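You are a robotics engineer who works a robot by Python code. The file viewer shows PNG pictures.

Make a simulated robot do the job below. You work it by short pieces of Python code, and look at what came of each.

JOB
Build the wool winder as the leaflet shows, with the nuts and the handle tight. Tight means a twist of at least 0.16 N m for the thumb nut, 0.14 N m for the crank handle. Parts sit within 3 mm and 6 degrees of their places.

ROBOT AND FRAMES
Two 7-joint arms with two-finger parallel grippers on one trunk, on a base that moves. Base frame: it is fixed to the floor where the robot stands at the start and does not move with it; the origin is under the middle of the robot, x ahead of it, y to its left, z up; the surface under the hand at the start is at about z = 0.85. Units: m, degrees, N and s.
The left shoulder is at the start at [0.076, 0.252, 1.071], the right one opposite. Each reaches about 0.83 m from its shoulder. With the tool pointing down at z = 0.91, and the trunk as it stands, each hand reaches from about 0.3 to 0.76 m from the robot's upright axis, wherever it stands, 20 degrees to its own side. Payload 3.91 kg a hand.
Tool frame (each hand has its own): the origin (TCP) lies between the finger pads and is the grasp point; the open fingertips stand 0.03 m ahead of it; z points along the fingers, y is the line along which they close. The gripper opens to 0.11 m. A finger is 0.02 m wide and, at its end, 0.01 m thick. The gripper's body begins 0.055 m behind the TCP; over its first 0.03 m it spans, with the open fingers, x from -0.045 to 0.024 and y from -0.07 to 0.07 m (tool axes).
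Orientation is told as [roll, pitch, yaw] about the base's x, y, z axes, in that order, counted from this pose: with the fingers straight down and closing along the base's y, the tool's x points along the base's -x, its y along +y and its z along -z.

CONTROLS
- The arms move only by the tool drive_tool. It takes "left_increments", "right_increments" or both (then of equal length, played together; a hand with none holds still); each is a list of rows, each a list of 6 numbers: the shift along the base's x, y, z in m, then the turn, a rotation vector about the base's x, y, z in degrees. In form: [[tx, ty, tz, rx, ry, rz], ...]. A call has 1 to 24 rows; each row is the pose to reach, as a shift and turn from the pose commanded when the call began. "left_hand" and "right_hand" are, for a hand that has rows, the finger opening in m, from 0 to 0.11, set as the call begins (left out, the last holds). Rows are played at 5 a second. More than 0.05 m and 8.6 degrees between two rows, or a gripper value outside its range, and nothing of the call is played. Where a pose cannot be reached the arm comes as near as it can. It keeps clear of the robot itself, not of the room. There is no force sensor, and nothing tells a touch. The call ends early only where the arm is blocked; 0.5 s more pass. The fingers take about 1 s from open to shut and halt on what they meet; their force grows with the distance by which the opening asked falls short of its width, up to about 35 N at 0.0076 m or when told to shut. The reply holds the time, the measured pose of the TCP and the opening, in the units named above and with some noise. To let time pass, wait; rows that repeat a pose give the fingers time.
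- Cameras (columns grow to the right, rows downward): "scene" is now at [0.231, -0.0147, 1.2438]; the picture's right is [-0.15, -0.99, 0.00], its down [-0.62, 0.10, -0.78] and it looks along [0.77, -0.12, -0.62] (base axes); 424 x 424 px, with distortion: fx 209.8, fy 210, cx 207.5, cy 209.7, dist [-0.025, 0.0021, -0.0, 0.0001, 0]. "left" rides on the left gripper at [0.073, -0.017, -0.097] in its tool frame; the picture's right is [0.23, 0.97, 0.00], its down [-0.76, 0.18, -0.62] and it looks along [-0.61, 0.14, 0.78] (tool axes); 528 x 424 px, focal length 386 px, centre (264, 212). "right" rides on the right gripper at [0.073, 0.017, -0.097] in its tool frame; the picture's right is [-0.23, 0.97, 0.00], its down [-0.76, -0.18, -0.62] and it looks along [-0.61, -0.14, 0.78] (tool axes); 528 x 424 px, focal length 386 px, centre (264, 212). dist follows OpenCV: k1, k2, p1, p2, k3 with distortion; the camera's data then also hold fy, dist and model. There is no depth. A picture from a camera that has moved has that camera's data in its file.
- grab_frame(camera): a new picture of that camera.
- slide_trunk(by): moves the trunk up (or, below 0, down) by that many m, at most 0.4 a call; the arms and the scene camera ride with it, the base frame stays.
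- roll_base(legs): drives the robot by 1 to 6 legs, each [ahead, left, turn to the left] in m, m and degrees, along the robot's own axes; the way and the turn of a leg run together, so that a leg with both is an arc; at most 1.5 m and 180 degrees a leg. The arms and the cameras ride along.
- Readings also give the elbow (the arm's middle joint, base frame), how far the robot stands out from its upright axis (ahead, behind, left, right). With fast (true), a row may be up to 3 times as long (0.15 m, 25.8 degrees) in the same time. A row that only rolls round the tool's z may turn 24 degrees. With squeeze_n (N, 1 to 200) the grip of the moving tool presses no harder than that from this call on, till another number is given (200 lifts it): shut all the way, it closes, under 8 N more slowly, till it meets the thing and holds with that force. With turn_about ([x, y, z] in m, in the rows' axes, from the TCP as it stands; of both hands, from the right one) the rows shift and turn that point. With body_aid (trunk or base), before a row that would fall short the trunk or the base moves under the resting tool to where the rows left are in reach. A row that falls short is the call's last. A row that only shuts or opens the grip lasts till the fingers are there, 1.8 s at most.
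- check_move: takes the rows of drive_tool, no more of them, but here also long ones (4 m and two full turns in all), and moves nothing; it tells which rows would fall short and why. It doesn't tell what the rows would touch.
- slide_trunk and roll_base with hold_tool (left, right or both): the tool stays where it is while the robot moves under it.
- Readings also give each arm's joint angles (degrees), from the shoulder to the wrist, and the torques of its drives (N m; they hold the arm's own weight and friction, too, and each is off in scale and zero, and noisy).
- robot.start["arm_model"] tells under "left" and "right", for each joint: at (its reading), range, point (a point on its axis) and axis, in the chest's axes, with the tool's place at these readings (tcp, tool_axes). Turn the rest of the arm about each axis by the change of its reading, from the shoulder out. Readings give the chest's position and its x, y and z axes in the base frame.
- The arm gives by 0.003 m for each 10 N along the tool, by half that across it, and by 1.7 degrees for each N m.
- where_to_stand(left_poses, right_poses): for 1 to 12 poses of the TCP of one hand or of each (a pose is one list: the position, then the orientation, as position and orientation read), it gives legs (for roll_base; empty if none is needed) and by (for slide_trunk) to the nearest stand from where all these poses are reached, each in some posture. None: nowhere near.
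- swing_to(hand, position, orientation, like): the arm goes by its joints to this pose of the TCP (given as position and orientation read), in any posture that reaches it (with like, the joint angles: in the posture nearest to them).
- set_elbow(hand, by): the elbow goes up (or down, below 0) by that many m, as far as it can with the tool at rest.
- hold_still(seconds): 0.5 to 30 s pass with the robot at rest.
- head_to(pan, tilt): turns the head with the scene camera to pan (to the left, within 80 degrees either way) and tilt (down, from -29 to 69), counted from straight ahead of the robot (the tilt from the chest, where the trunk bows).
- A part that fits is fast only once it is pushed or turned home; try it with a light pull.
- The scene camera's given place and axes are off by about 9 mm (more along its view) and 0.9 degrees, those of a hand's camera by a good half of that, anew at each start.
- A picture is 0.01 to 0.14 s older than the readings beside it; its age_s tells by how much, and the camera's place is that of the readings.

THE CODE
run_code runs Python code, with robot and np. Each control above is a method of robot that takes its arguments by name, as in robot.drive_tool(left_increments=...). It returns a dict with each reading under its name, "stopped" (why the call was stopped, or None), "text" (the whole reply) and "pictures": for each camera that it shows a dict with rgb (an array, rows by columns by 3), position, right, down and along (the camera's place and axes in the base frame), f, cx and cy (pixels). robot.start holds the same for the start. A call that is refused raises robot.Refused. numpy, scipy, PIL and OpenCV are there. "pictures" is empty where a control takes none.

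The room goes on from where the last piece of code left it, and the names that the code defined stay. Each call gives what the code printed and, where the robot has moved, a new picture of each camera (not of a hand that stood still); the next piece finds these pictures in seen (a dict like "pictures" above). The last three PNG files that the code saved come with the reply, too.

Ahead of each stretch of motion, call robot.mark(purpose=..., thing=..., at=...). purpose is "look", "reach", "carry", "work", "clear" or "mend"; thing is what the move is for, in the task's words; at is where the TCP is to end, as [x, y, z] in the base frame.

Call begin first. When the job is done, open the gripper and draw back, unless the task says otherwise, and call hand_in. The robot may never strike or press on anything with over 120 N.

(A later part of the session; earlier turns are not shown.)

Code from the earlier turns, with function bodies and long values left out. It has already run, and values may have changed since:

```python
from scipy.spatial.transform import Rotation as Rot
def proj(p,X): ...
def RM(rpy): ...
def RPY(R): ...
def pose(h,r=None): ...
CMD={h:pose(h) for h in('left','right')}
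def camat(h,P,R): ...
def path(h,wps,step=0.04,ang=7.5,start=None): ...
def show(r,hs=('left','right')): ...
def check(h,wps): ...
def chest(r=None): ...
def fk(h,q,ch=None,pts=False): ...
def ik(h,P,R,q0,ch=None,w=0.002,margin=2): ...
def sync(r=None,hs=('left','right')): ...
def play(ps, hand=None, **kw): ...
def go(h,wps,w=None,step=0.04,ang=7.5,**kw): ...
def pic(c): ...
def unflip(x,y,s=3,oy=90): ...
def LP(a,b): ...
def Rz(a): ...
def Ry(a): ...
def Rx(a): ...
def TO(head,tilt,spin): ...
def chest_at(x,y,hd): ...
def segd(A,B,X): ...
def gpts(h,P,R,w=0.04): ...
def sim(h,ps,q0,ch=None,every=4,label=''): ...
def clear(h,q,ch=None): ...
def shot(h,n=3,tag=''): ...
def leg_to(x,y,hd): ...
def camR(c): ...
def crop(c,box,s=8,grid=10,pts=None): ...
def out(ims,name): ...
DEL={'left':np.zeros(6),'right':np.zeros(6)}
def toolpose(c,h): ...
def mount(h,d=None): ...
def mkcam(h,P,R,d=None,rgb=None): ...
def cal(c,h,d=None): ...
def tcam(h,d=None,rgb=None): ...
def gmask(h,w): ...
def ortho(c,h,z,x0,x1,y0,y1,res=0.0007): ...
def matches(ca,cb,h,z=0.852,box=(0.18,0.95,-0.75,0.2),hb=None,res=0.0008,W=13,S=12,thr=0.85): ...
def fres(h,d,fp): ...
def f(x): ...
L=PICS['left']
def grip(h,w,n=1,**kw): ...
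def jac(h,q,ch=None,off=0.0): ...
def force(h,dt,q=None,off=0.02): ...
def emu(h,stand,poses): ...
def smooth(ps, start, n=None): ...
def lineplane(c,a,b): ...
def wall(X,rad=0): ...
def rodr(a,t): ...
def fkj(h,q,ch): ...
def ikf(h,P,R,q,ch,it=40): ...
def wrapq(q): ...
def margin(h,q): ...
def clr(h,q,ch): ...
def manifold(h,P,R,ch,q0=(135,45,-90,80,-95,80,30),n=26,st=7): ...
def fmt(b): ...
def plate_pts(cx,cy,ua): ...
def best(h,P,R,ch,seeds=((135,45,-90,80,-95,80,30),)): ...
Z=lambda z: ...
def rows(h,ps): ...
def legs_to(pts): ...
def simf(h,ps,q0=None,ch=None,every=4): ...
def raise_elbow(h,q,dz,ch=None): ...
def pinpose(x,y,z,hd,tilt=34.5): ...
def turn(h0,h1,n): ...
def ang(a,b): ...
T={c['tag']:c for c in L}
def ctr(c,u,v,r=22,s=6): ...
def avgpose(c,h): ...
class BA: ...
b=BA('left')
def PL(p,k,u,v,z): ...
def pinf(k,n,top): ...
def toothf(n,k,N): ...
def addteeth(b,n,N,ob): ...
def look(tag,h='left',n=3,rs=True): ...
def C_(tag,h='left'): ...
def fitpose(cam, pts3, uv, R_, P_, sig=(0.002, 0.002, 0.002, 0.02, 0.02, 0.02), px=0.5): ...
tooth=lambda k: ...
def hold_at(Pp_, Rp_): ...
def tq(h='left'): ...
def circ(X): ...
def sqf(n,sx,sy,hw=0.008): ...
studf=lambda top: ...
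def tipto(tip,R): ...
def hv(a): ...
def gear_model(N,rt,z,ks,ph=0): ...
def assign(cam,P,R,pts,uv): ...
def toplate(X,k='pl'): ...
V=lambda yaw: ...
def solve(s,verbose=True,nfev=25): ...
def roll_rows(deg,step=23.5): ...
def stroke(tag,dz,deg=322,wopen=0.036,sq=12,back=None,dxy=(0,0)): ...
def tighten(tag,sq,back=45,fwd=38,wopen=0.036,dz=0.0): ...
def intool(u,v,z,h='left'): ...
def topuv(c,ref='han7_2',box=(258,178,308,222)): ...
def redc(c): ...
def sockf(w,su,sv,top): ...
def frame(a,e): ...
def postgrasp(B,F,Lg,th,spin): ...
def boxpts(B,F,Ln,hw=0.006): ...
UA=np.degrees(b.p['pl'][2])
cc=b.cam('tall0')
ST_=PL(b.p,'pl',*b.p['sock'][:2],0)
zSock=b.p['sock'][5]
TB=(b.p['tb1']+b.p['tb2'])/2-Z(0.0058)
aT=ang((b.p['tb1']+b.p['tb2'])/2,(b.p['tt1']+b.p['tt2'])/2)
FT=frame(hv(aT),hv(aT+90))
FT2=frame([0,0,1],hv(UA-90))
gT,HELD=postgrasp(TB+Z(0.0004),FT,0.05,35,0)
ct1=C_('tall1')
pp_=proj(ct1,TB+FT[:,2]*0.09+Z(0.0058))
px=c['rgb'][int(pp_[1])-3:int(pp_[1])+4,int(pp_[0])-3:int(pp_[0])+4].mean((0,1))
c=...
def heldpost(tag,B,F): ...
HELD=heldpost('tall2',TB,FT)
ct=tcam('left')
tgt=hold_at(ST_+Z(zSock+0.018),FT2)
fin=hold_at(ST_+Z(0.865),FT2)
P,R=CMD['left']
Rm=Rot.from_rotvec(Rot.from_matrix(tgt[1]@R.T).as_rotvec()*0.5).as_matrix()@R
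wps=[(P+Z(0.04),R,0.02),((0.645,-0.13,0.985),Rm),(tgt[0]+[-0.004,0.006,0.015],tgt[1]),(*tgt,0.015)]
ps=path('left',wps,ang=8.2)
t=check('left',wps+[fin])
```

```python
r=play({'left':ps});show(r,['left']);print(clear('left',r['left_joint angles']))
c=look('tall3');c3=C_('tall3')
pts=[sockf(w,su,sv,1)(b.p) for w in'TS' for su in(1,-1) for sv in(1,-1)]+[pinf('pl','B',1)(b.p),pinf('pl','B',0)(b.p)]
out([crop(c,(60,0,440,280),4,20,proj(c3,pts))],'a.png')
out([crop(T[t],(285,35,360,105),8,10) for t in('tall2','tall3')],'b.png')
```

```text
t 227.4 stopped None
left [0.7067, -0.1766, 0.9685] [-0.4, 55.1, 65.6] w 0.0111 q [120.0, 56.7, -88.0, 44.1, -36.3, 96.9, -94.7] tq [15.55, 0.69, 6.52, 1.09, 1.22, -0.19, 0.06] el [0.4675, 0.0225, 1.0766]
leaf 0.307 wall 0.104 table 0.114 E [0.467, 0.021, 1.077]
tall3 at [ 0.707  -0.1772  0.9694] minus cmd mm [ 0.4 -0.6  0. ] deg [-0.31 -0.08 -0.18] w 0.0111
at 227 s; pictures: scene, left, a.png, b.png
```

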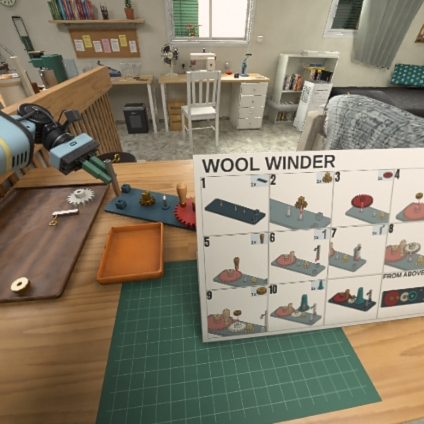

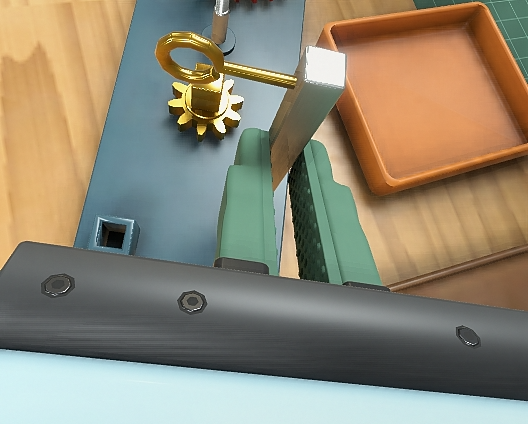

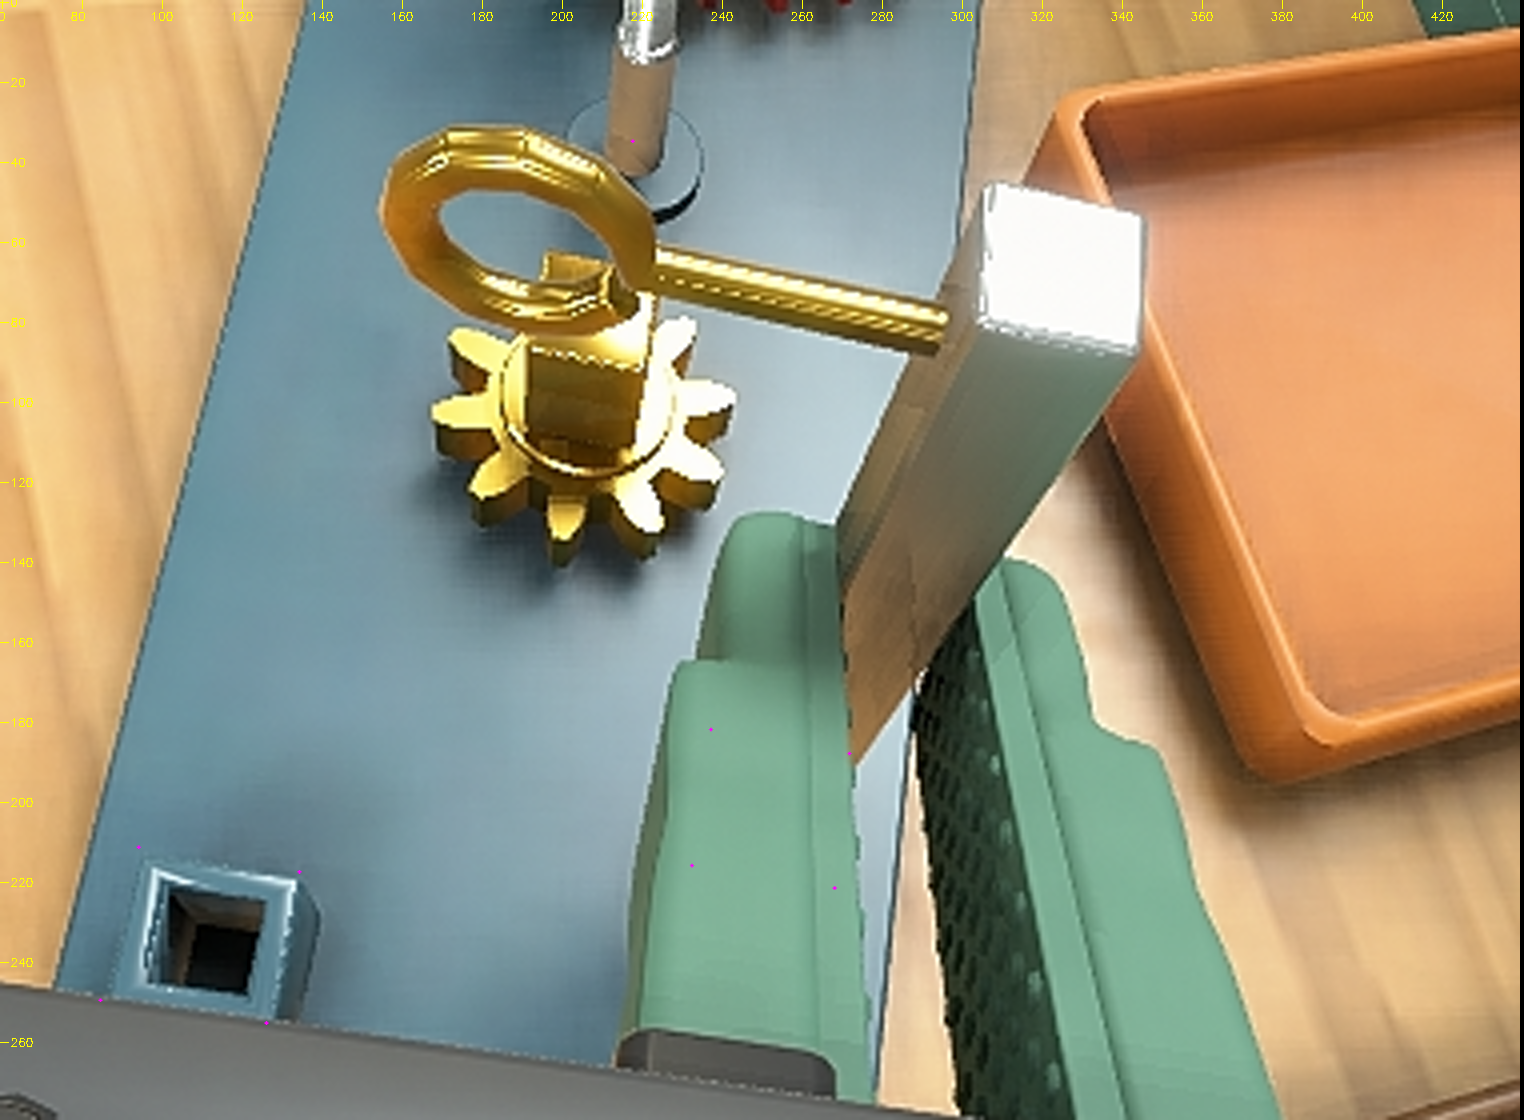

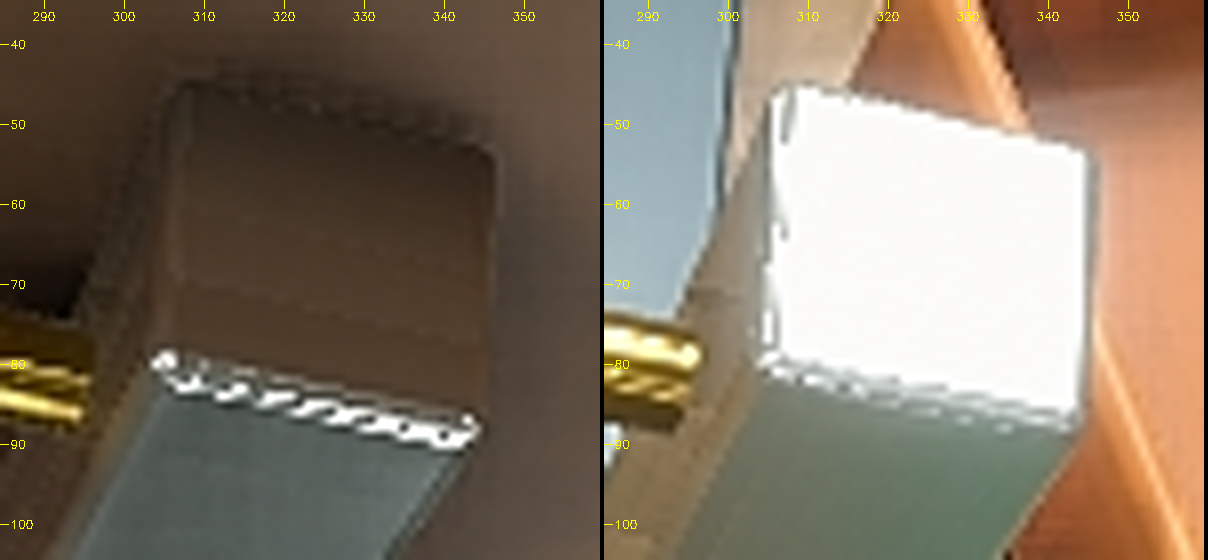

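```python
import inspect
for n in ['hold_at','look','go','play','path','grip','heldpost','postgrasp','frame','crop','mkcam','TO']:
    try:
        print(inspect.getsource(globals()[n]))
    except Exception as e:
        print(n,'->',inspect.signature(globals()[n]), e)
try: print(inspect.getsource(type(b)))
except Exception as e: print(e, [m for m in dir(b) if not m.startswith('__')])
c=C_('tall3')
out([crop(c,(0,0,528,424),2)],'a.png')
```

```text
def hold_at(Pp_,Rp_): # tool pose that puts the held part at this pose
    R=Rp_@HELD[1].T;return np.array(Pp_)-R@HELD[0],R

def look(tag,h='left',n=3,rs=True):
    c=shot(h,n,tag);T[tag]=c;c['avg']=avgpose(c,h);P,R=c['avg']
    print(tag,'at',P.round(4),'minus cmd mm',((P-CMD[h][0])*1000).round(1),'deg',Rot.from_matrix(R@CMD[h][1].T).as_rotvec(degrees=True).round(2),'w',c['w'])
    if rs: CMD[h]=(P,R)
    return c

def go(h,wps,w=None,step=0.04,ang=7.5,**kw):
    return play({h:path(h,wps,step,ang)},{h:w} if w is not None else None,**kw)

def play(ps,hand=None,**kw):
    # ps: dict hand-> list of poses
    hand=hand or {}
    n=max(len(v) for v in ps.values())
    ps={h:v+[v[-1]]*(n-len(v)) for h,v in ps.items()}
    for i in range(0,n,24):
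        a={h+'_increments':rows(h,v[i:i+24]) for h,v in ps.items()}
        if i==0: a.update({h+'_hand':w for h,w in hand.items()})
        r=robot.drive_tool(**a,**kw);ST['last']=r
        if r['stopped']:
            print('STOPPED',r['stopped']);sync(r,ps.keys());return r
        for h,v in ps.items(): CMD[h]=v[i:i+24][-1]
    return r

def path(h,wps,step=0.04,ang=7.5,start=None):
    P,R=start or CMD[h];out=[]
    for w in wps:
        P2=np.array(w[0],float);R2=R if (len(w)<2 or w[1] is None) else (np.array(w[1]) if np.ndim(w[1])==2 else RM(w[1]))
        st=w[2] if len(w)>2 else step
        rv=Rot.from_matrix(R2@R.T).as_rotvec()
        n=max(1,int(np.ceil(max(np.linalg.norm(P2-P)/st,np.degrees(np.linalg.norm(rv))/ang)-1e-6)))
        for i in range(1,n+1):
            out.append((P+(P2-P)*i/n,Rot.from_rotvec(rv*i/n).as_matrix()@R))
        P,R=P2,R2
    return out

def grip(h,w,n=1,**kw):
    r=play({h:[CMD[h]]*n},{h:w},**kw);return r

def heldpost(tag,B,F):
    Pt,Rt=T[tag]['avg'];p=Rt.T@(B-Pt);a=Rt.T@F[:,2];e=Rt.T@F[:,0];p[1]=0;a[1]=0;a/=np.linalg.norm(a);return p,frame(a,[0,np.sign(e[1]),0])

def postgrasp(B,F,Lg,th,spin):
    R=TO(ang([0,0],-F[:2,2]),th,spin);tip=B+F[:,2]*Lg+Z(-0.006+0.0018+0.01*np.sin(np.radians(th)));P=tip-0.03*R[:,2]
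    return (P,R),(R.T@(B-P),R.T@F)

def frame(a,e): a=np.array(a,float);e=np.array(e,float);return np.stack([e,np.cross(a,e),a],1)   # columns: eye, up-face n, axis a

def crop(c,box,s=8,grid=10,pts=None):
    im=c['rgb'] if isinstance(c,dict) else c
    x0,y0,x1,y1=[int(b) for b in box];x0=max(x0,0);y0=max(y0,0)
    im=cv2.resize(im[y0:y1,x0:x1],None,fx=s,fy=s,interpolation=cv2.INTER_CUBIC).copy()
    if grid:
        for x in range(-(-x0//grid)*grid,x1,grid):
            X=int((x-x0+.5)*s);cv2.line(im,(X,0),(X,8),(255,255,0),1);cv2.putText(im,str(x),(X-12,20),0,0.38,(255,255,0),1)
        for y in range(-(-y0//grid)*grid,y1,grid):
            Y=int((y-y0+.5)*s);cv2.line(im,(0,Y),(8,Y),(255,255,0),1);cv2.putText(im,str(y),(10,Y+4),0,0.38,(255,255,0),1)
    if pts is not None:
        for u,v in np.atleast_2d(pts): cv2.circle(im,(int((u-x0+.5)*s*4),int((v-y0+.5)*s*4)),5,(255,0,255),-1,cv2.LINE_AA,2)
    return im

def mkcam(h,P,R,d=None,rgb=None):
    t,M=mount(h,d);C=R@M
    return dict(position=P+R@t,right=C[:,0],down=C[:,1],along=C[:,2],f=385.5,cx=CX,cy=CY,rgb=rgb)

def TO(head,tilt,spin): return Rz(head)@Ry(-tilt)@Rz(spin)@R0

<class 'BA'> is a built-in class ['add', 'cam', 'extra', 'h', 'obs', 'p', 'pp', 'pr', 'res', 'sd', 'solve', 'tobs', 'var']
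at 227 s; pictures: a.png
```

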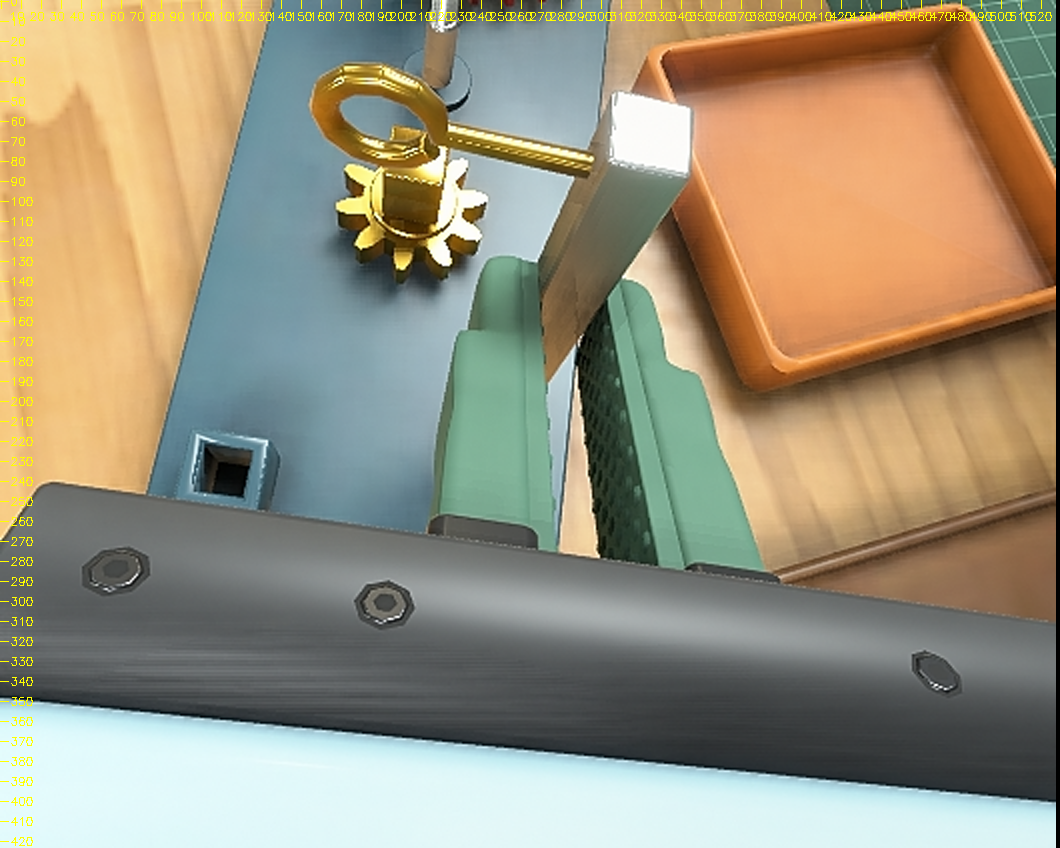

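```python
c=C_('tall3')
pS=np.array([sockf('S',su,sv,1)(b.p) for su in(-1,1) for sv in(-1,1)])
pSb=np.array([sockf('S',su,sv,0)(b.p) for su in(-1,1) for sv in(-1,1)])
print(proj(c,pS),proj(c,pSb))
Pt,Rt=CMD['left']
B=Pt+Rt@HELD[0];F=Rt@HELD[1];print('foot',B,F)
top=boxpts(B,F,0.104)[4:];print(proj(c,top))
out([crop(c,(80,205,150,265),12,pts=proj(c,np.r_[pS,pSb]))],'a.png')
out([crop(c,(290,35,360,100),12,pts=proj(c,top))],'b.png')
s=robot.grab_frame(camera='scene');sp=s['pictures']['scene']
out([crop(sp,(0,0,424,424),2,grid=50)],'c.png')
print({k:v for k,v in sp.items() if k!='rgb'})
print([k for k in s.keys()])
```

```text
[[ 94.1189 211.2166]
 [134.2502 217.3275]
 [ 84.554  249.4894]
 [126.0407 255.1869]] [[102.3867 221.1287]
 [138.8337 226.5592]
 [ 93.9376 256.1279]
 [131.4996 261.2106]]
foot [ 0.6965 -0.2013  0.9029] [[ 0.913   0.408  -0.0014]
 [-0.408   0.913   0.0054]
 [ 0.0035 -0.0043  1.    ]]
[[347.6403  53.6798]
 [345.3944  91.1207]
 [305.9834  43.6959]
 [302.2691  81.4796]]
{'position': array([ 0.1864, -0.3748,  1.2517]), 'right': array([-0.1465, -0.9892,  0.0001]), 'down': array([-0.6354,  0.094 , -0.7665]), 'along': array([ 0.7582, -0.1123, -0.6423]), 'f': 209.8, 'cx': 207.5, 'cy': 209.7, 'fy': 210.0, 'dist': array([-0.025 ,  0.0021, -0.    ,  0.0001,  0.    ]), 'model': 'radial', 'age_s': 0.042}
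['stopped', 'text', 'taken', 'pictures']
at 227 s; pictures: a.png, b.png, c.png
```

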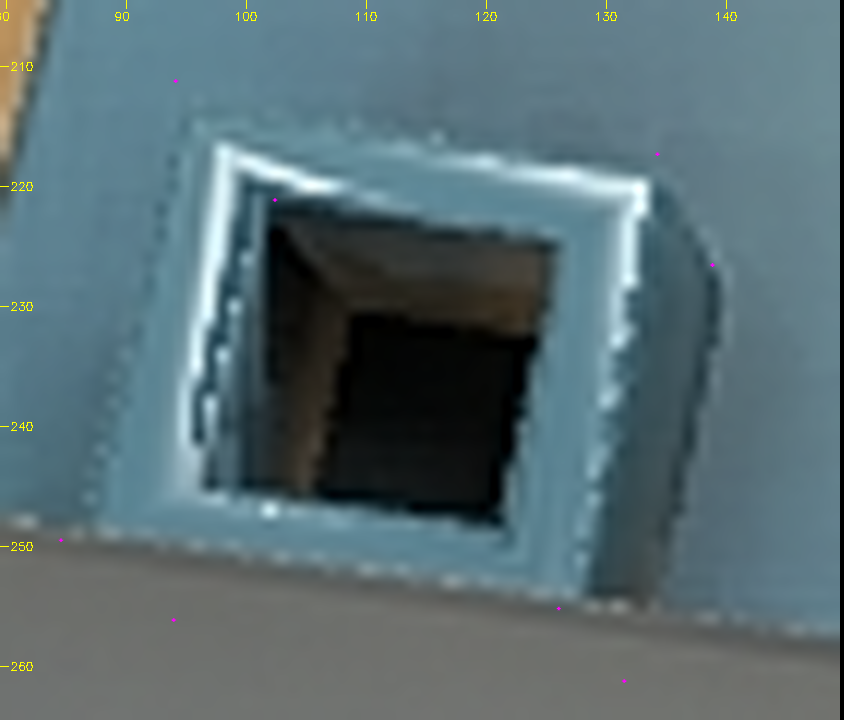

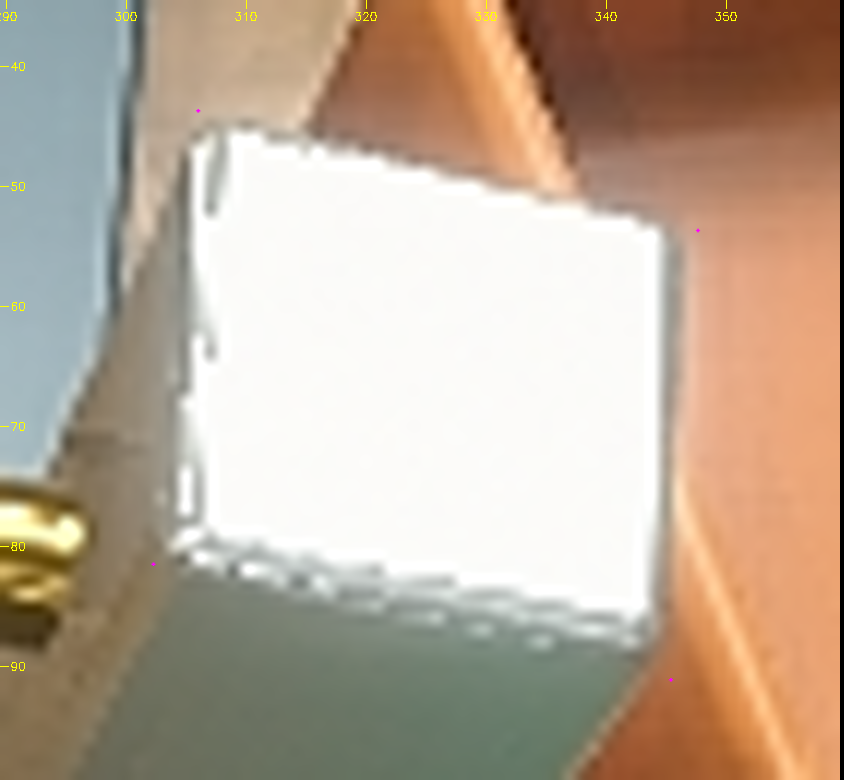

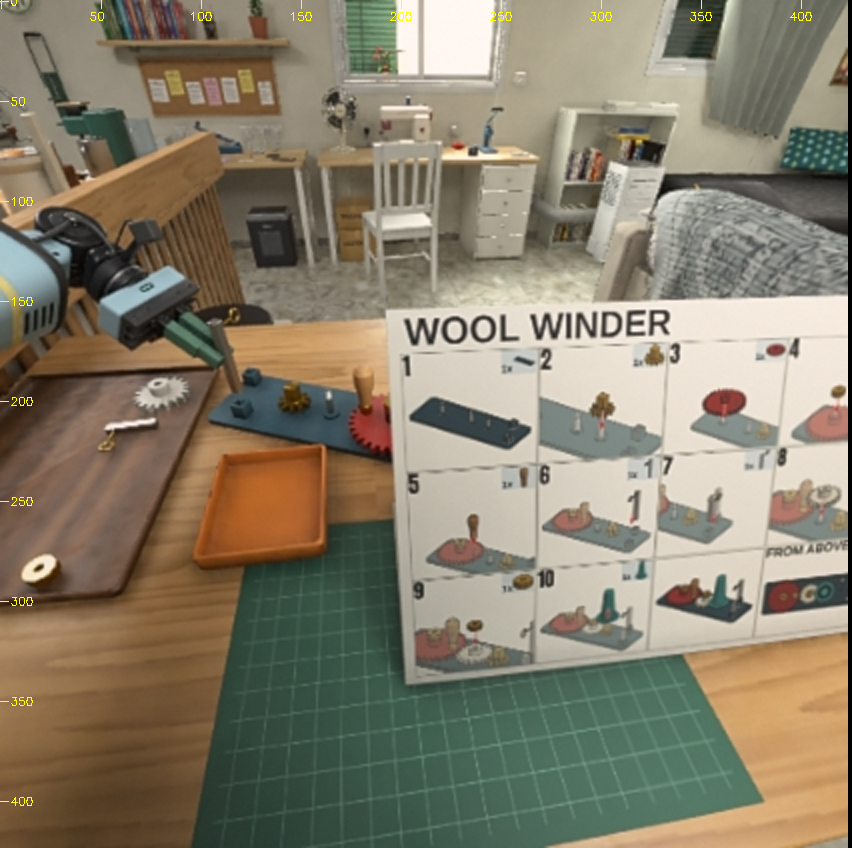

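```python
UA=np.degrees(b.p['pl'][2]);u_=np.array([np.cos(b.p['pl'][2]),np.sin(b.p['pl'][2]),0]);v_=np.array([-u_[1],u_[0],0])
ST2=ST_+0.0007*u_+0.0005*v_
P1,R1=hold_at(ST2+Z(0.888),FT2);P2,R2=hold_at(ST2+Z(0.878),FT2)
robot.mark(purpose='carry',thing='tall post',at=[float(x) for x in hold_at(ST2+Z(0.865),FT2)[0]])
tq0=tq();print(tq0)
r=go('left',[(P1,R1,0.006),(P2,R2,0.003)])
print(r['stopped'],tq(),force('left',tq()-tq0).round(1))
c=look('tall4',rs=False);c=C_('tall4')
Pt,Rt=T['tall4']['avg'];B=Pt+Rt@HELD[0];F=Rt@HELD[1];print('foot',B)
top=boxpts(B,F,0.104)[4:];print(proj(c,top))
out([crop(c,(0,0,528,424),2,grid=50,pts=proj(c,np.r_[top,pS]))],'a.png')
```

```text
[15.55  0.69  6.52  1.09  1.22 -0.19  0.06]
None [15.66  0.06  6.89  0.91  1.29  0.02  0.01] [-0.9 -0.   0.5]
tall4 at [ 0.7069 -0.1749  0.9457] minus cmd mm [0.4 0.8 1.1] deg [-0.3  -0.15 -0.13] w 0.0111
foot [ 0.6965 -0.199   0.8792]
[[347.6403  53.6798]
 [345.3944  91.1207]
 [305.9834  43.6959]
 [302.2691  81.4796]]
at 230 s; pictures: scene, left, a.png
```

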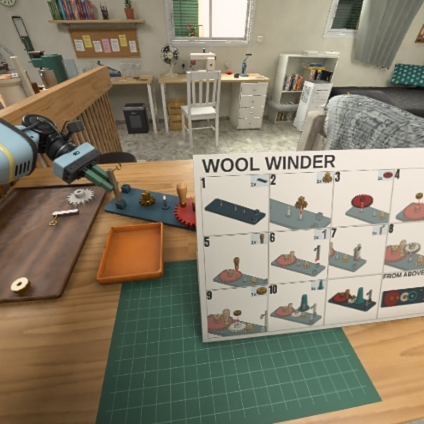

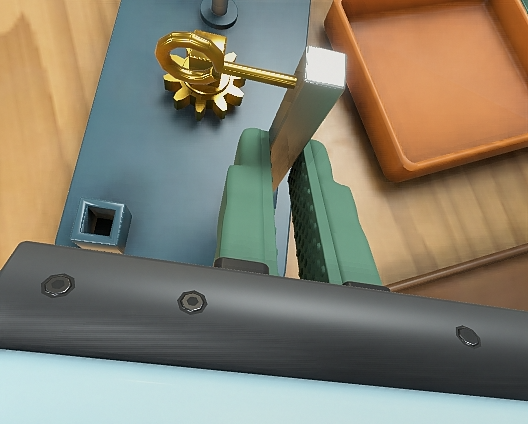

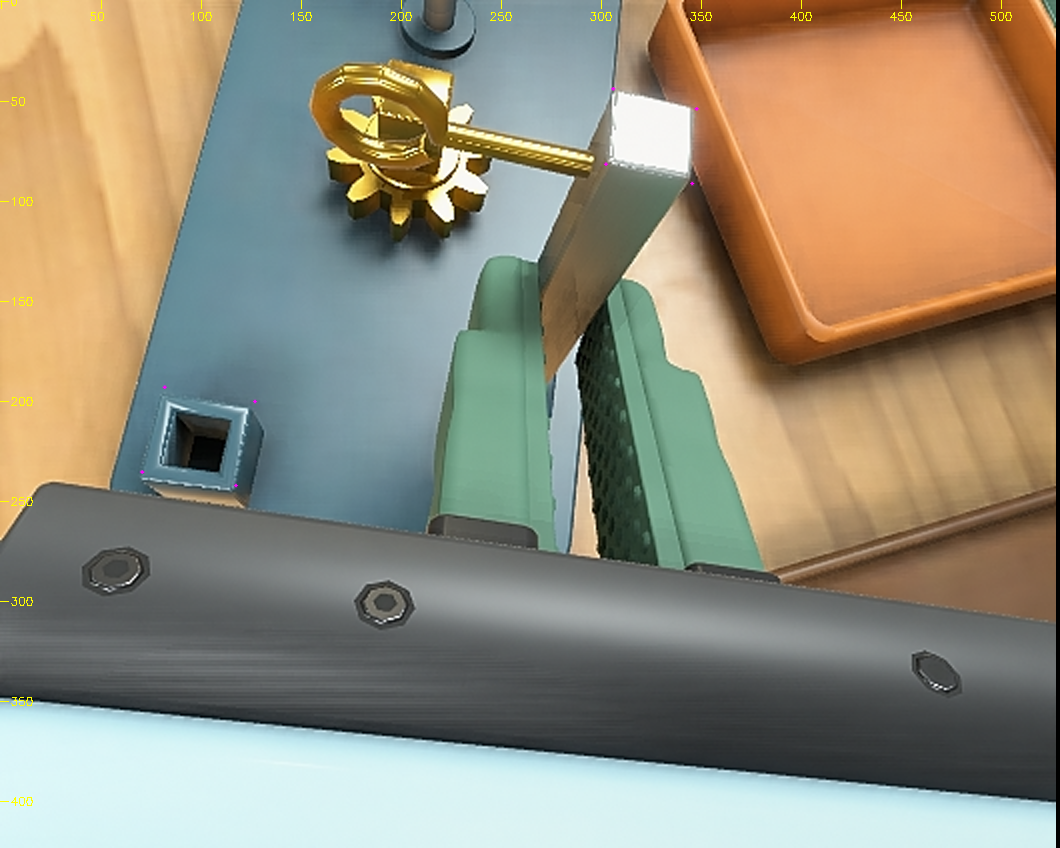

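```python
robot.mark(purpose='work',thing='tall post',at=[float(x) for x in hold_at(ST2+Z(0.862),FT2)[0]])
tq0=tq()
r=go('left',[(*hold_at(ST2+Z(0.864),FT2),0.003)])
print(r['stopped'],tq(),force('left',tq()-tq0).round(1))
c=look('tall5',rs=False);c=C_('tall5')
Pt,Rt=T['tall5']['avg'];B=Pt+Rt@HELD[0];F=Rt@HELD[1];print('foot',B)
top=boxpts(B,F,0.104)[4:]
out([crop(c,(0,0,528,424),2,grid=50,pts=proj(c,np.r_[top,pS]))],'a.png')
```

```text
None [14.18  1.44  6.72  0.48  1.38 -0.1  -0.03] [ 0.7  0.8 -0.1]
tall5 at [ 0.7064 -0.1761  0.9309] minus cmd mm [-0.  -0.5  0.3] deg [ 0.3  0.2 -0.1] w 0.0111
foot [ 0.6956 -0.1996  0.8643]
at 231 s; pictures: scene, left, a.png
```

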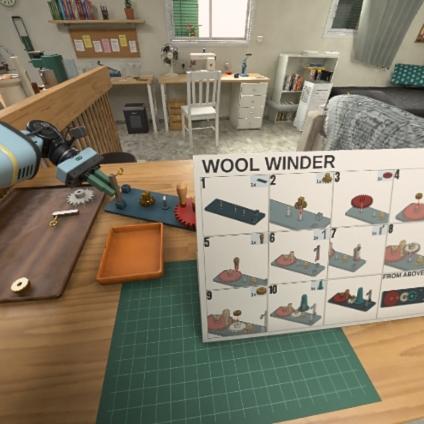

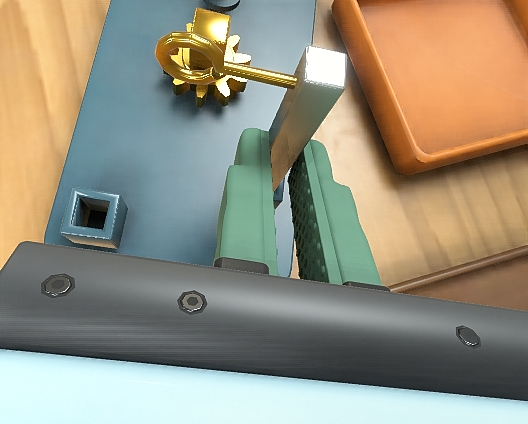

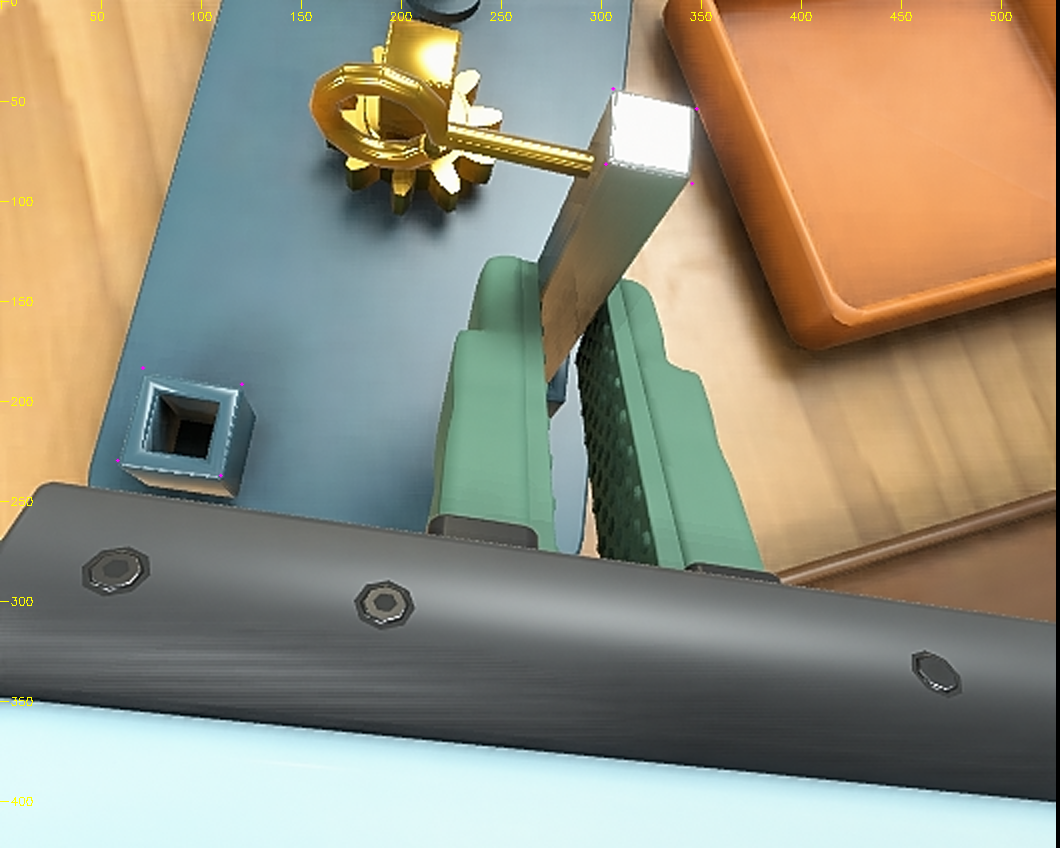

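```python
r=go('left',[(*hold_at(ST2+Z(0.856),FT2),0.002)])
print(r['stopped'],tq(),force('left',tq()-tq0).round(1))
c=look('tall6',rs=False);c=C_('tall6')
Pt,Rt=T['tall6']['avg'];B=Pt+Rt@HELD[0];F=Rt@HELD[1];print('foot',B)
top=boxpts(B,F,0.104)[4:]
out([crop(c,(0,0,528,424),2,grid=50,pts=proj(c,np.r_[top,pS]))],'a.png')
```

```text
None [ 9.27 -0.05  2.99  0.36 -0.37 -0.21 -0.08] [ -0.2   0.1 -10.7]
tall6 at [ 0.7063 -0.1747  0.9296] minus cmd mm [-0.2  1.   7. ] deg [-0.5   0.02 -0.03] w 0.0111
foot [ 0.6957 -0.1991  0.8632]
at 233 s; pictures: scene, a.png
```

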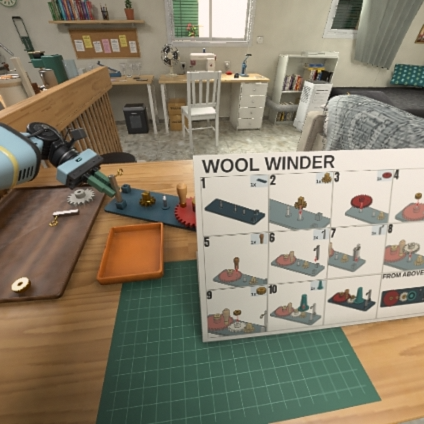

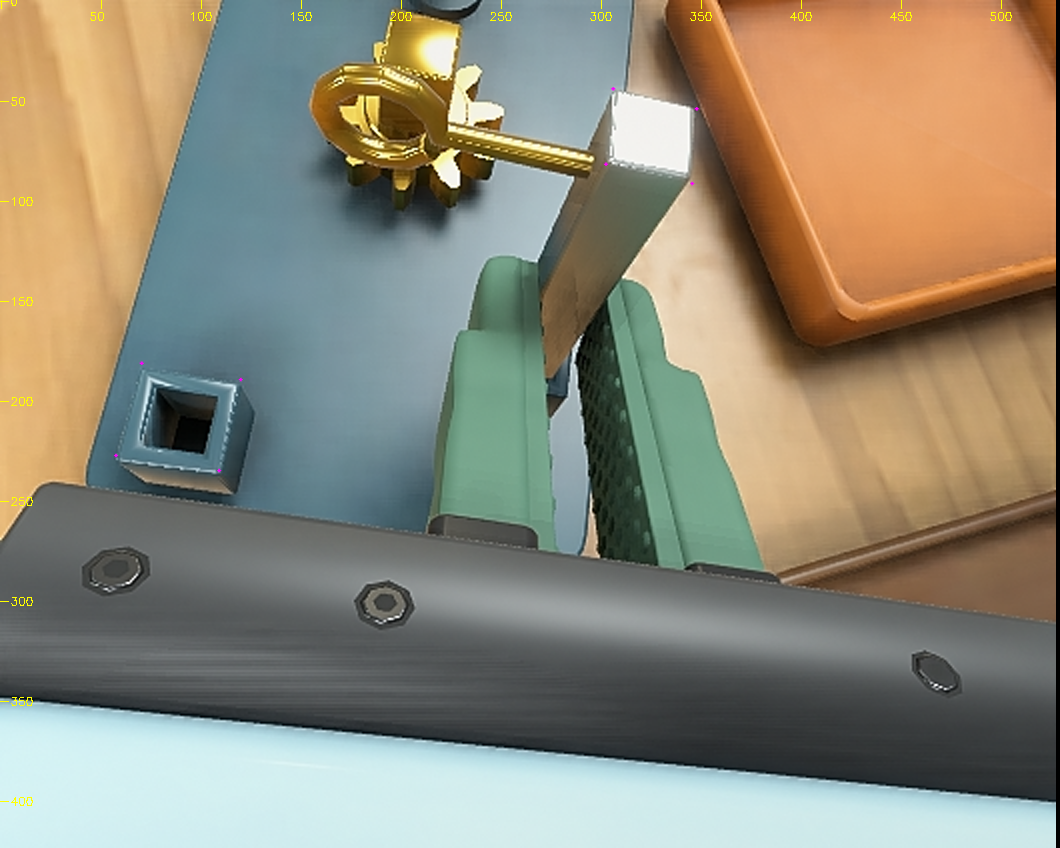

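```python
r=go('left',[(*hold_at(ST2+Z(0.847),FT2),0.003)])
print(r['stopped'],tq(),force('left',tq()-tq0).round(1))
c=look('tall7',rs=False);c=C_('tall7')
Pt,Rt=T['tall7']['avg'];B=Pt+Rt@HELD[0];F=Rt@HELD[1];print('foot',B)
top=boxpts(B,F,0.104)[4:]
out([crop(c,(0,0,528,424),2,grid=50,pts=proj(c,np.r_[top,pS]))],'a.png')
```

```text
None [ 2.03 -1.82 -1.82  0.83 -2.62 -0.78 -0.07] [ -0.3  -2.3 -25.5]
tall7 at [ 0.706  -0.1744  0.9293] minus cmd mm [-0.5  1.3 15.7] deg [-1.42  0.02  0.08] w 0.0111
foot [ 0.6954 -0.1999  0.8633]
at 233 s; pictures: scene, a.png
```

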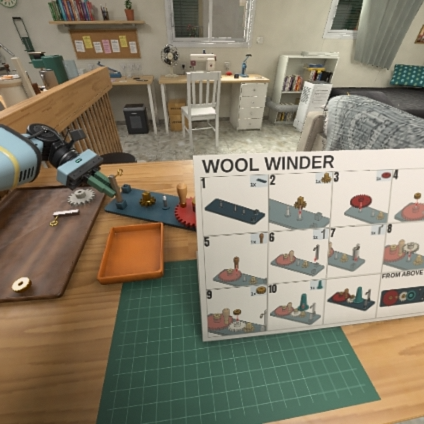

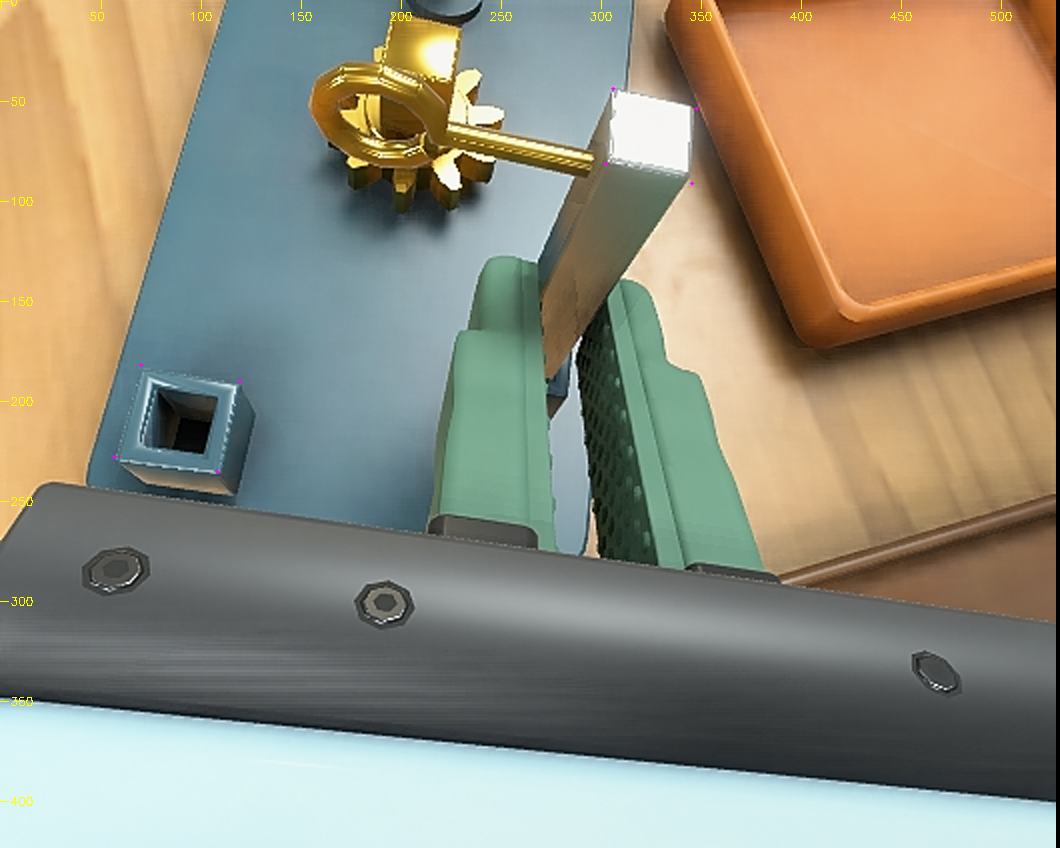

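```python
r=go('left',[(*hold_at(ST2+Z(0.8633),FT2),0.008),(*hold_at(ST2+Z(0.8668),FT2),0.002)])
print(r['stopped'],tq(),force('left',tq()-tq0).round(1))
c=look('tall8',rs=False);c=C_('tall8')
Pt,Rt=T['tall8']['avg'];B=Pt+Rt@HELD[0];F=Rt@HELD[1];print('foot',B)
top=boxpts(B,F,0.104)[4:]
out([crop(C_('tall6'),(40,150,340,260),3,grid=50),],'a.png');out([crop(c,(40,150,340,260),3,grid=50)],'b.png')
```

```text
None [15.06  1.37  6.32  0.42  1.23  0.04  0.02] [0.3 1.5 0. ]
tall8 at [ 0.7066 -0.1758  0.9346] minus cmd mm [ 0.2 -0.1  1.2] deg [ 0.06  0.03 -0.02] w 0.0111
foot [ 0.696  -0.1995  0.8679]
at 235 s; pictures: scene, left, a.png, b.png
```

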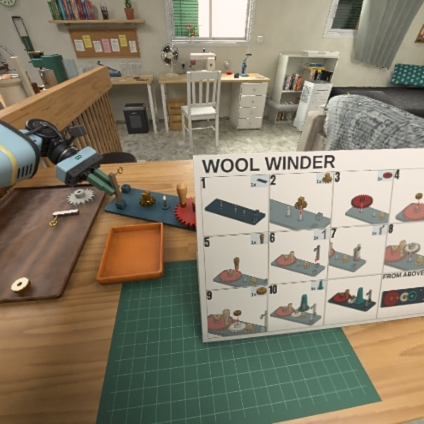

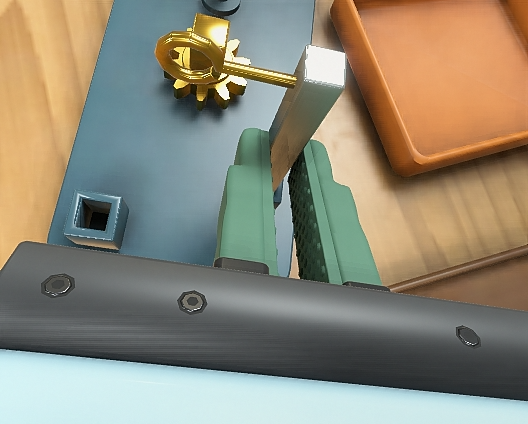

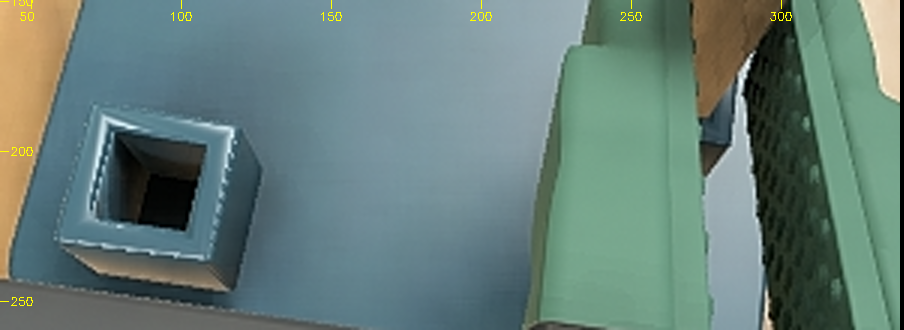

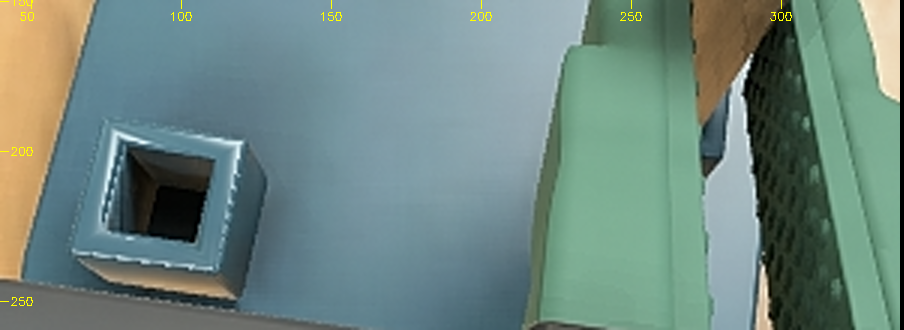

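```python
robot.mark(purpose='work',thing='tall post',at=[float(x) for x in hold_at(ST2+Z(0.8633),FT2)[0]])
r=go('left',[(*hold_at(ST2+Z(0.888),FT2),0.011),(*hold_at(ST2+Z(0.864),FT2),0.006),(*hold_at(ST2+Z(0.840),FT2),0.006)])
print(r['stopped'],tq(),force('left',tq()-tq0).round(1))
c=look('tall9',rs=False);c=C_('tall9')
Pt,Rt=T['tall9']['avg'];B=Pt+Rt@HELD[0];F=Rt@HELD[1];print('foot',B)
top=boxpts(B,F,0.104)[4:]
out([crop(c,(0,0,528,424),2,grid=50,pts=proj(c,np.r_[top,pS]))],'a.png')
```

```text
None [-2.73 -1.29 -5.45  0.51 -4.74 -1.5  -0.12] [  1.6  -1.6 -36.5]
tall9 at [ 0.7066 -0.1748  0.9282] minus cmd mm [ 0.1  0.9 21.6] deg [-2.38  0.04 -0.01] w 0.0112
foot [ 0.696  -0.2013  0.8626]
at 237 s; pictures: scene, right, left, a.png
```

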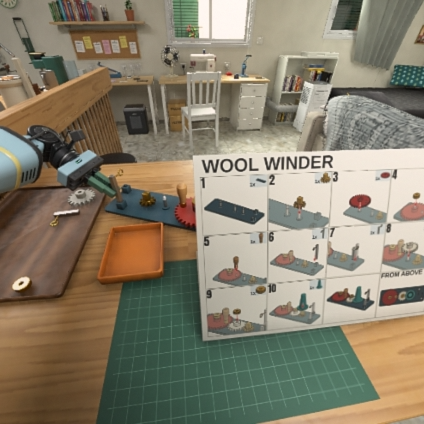

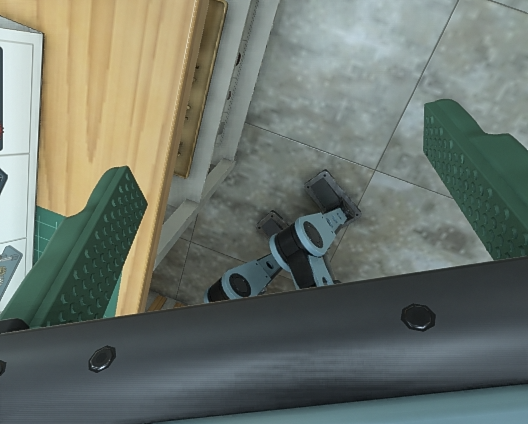

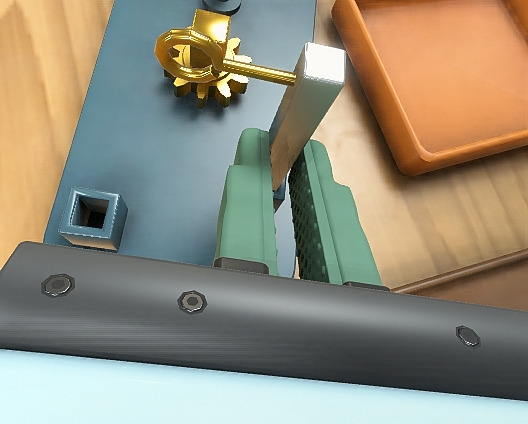

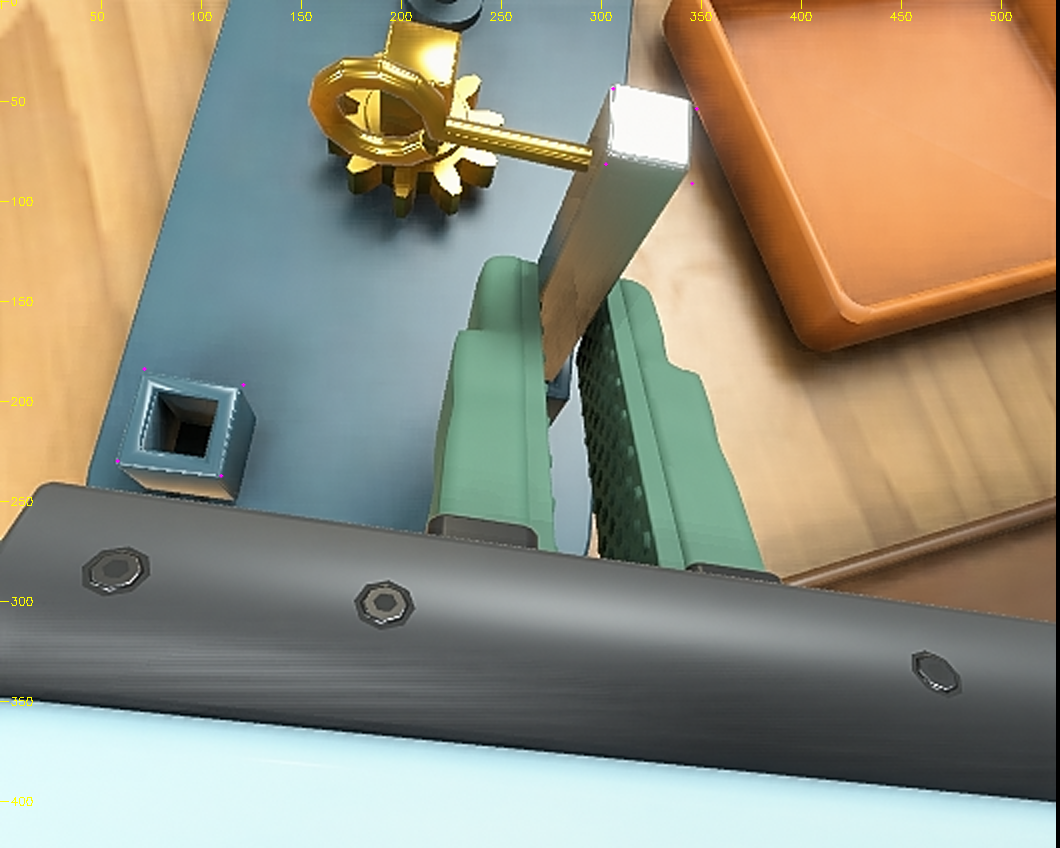

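```python
r=go('left',[(*hold_at(ST2+Z(0.860),FT2),0.007),(*hold_at(ST2+Z(0.8648),FT2),0.0015)])
print(r['stopped'],tq(),force('left',tq()-tq0).round(1))
c=look('tall10',rs=False);c=C_('tall10')
Pt,Rt=T['tall10']['avg'];B=Pt+Rt@HELD[0];F=Rt@HELD[1];print('foot',B)
out([crop(C_('tall6'),(40,150,340,260),3,grid=50),],'a.png');out([crop(c,(40,150,340,260),3,grid=50)],'b.png')
```

```text
None [15.21  2.75  6.58  0.34  1.    0.    0.02] [1.  3.2 0.2]
tall10 at [ 0.7071 -0.1764  0.9323] minus cmd mm [ 0.7 -0.8  0.9] deg [-0.2   0.09 -0.03] w 0.0111
foot [ 0.6965 -0.2005  0.8658]
at 238 s; pictures: scene, right, left, a.png, b.png
```

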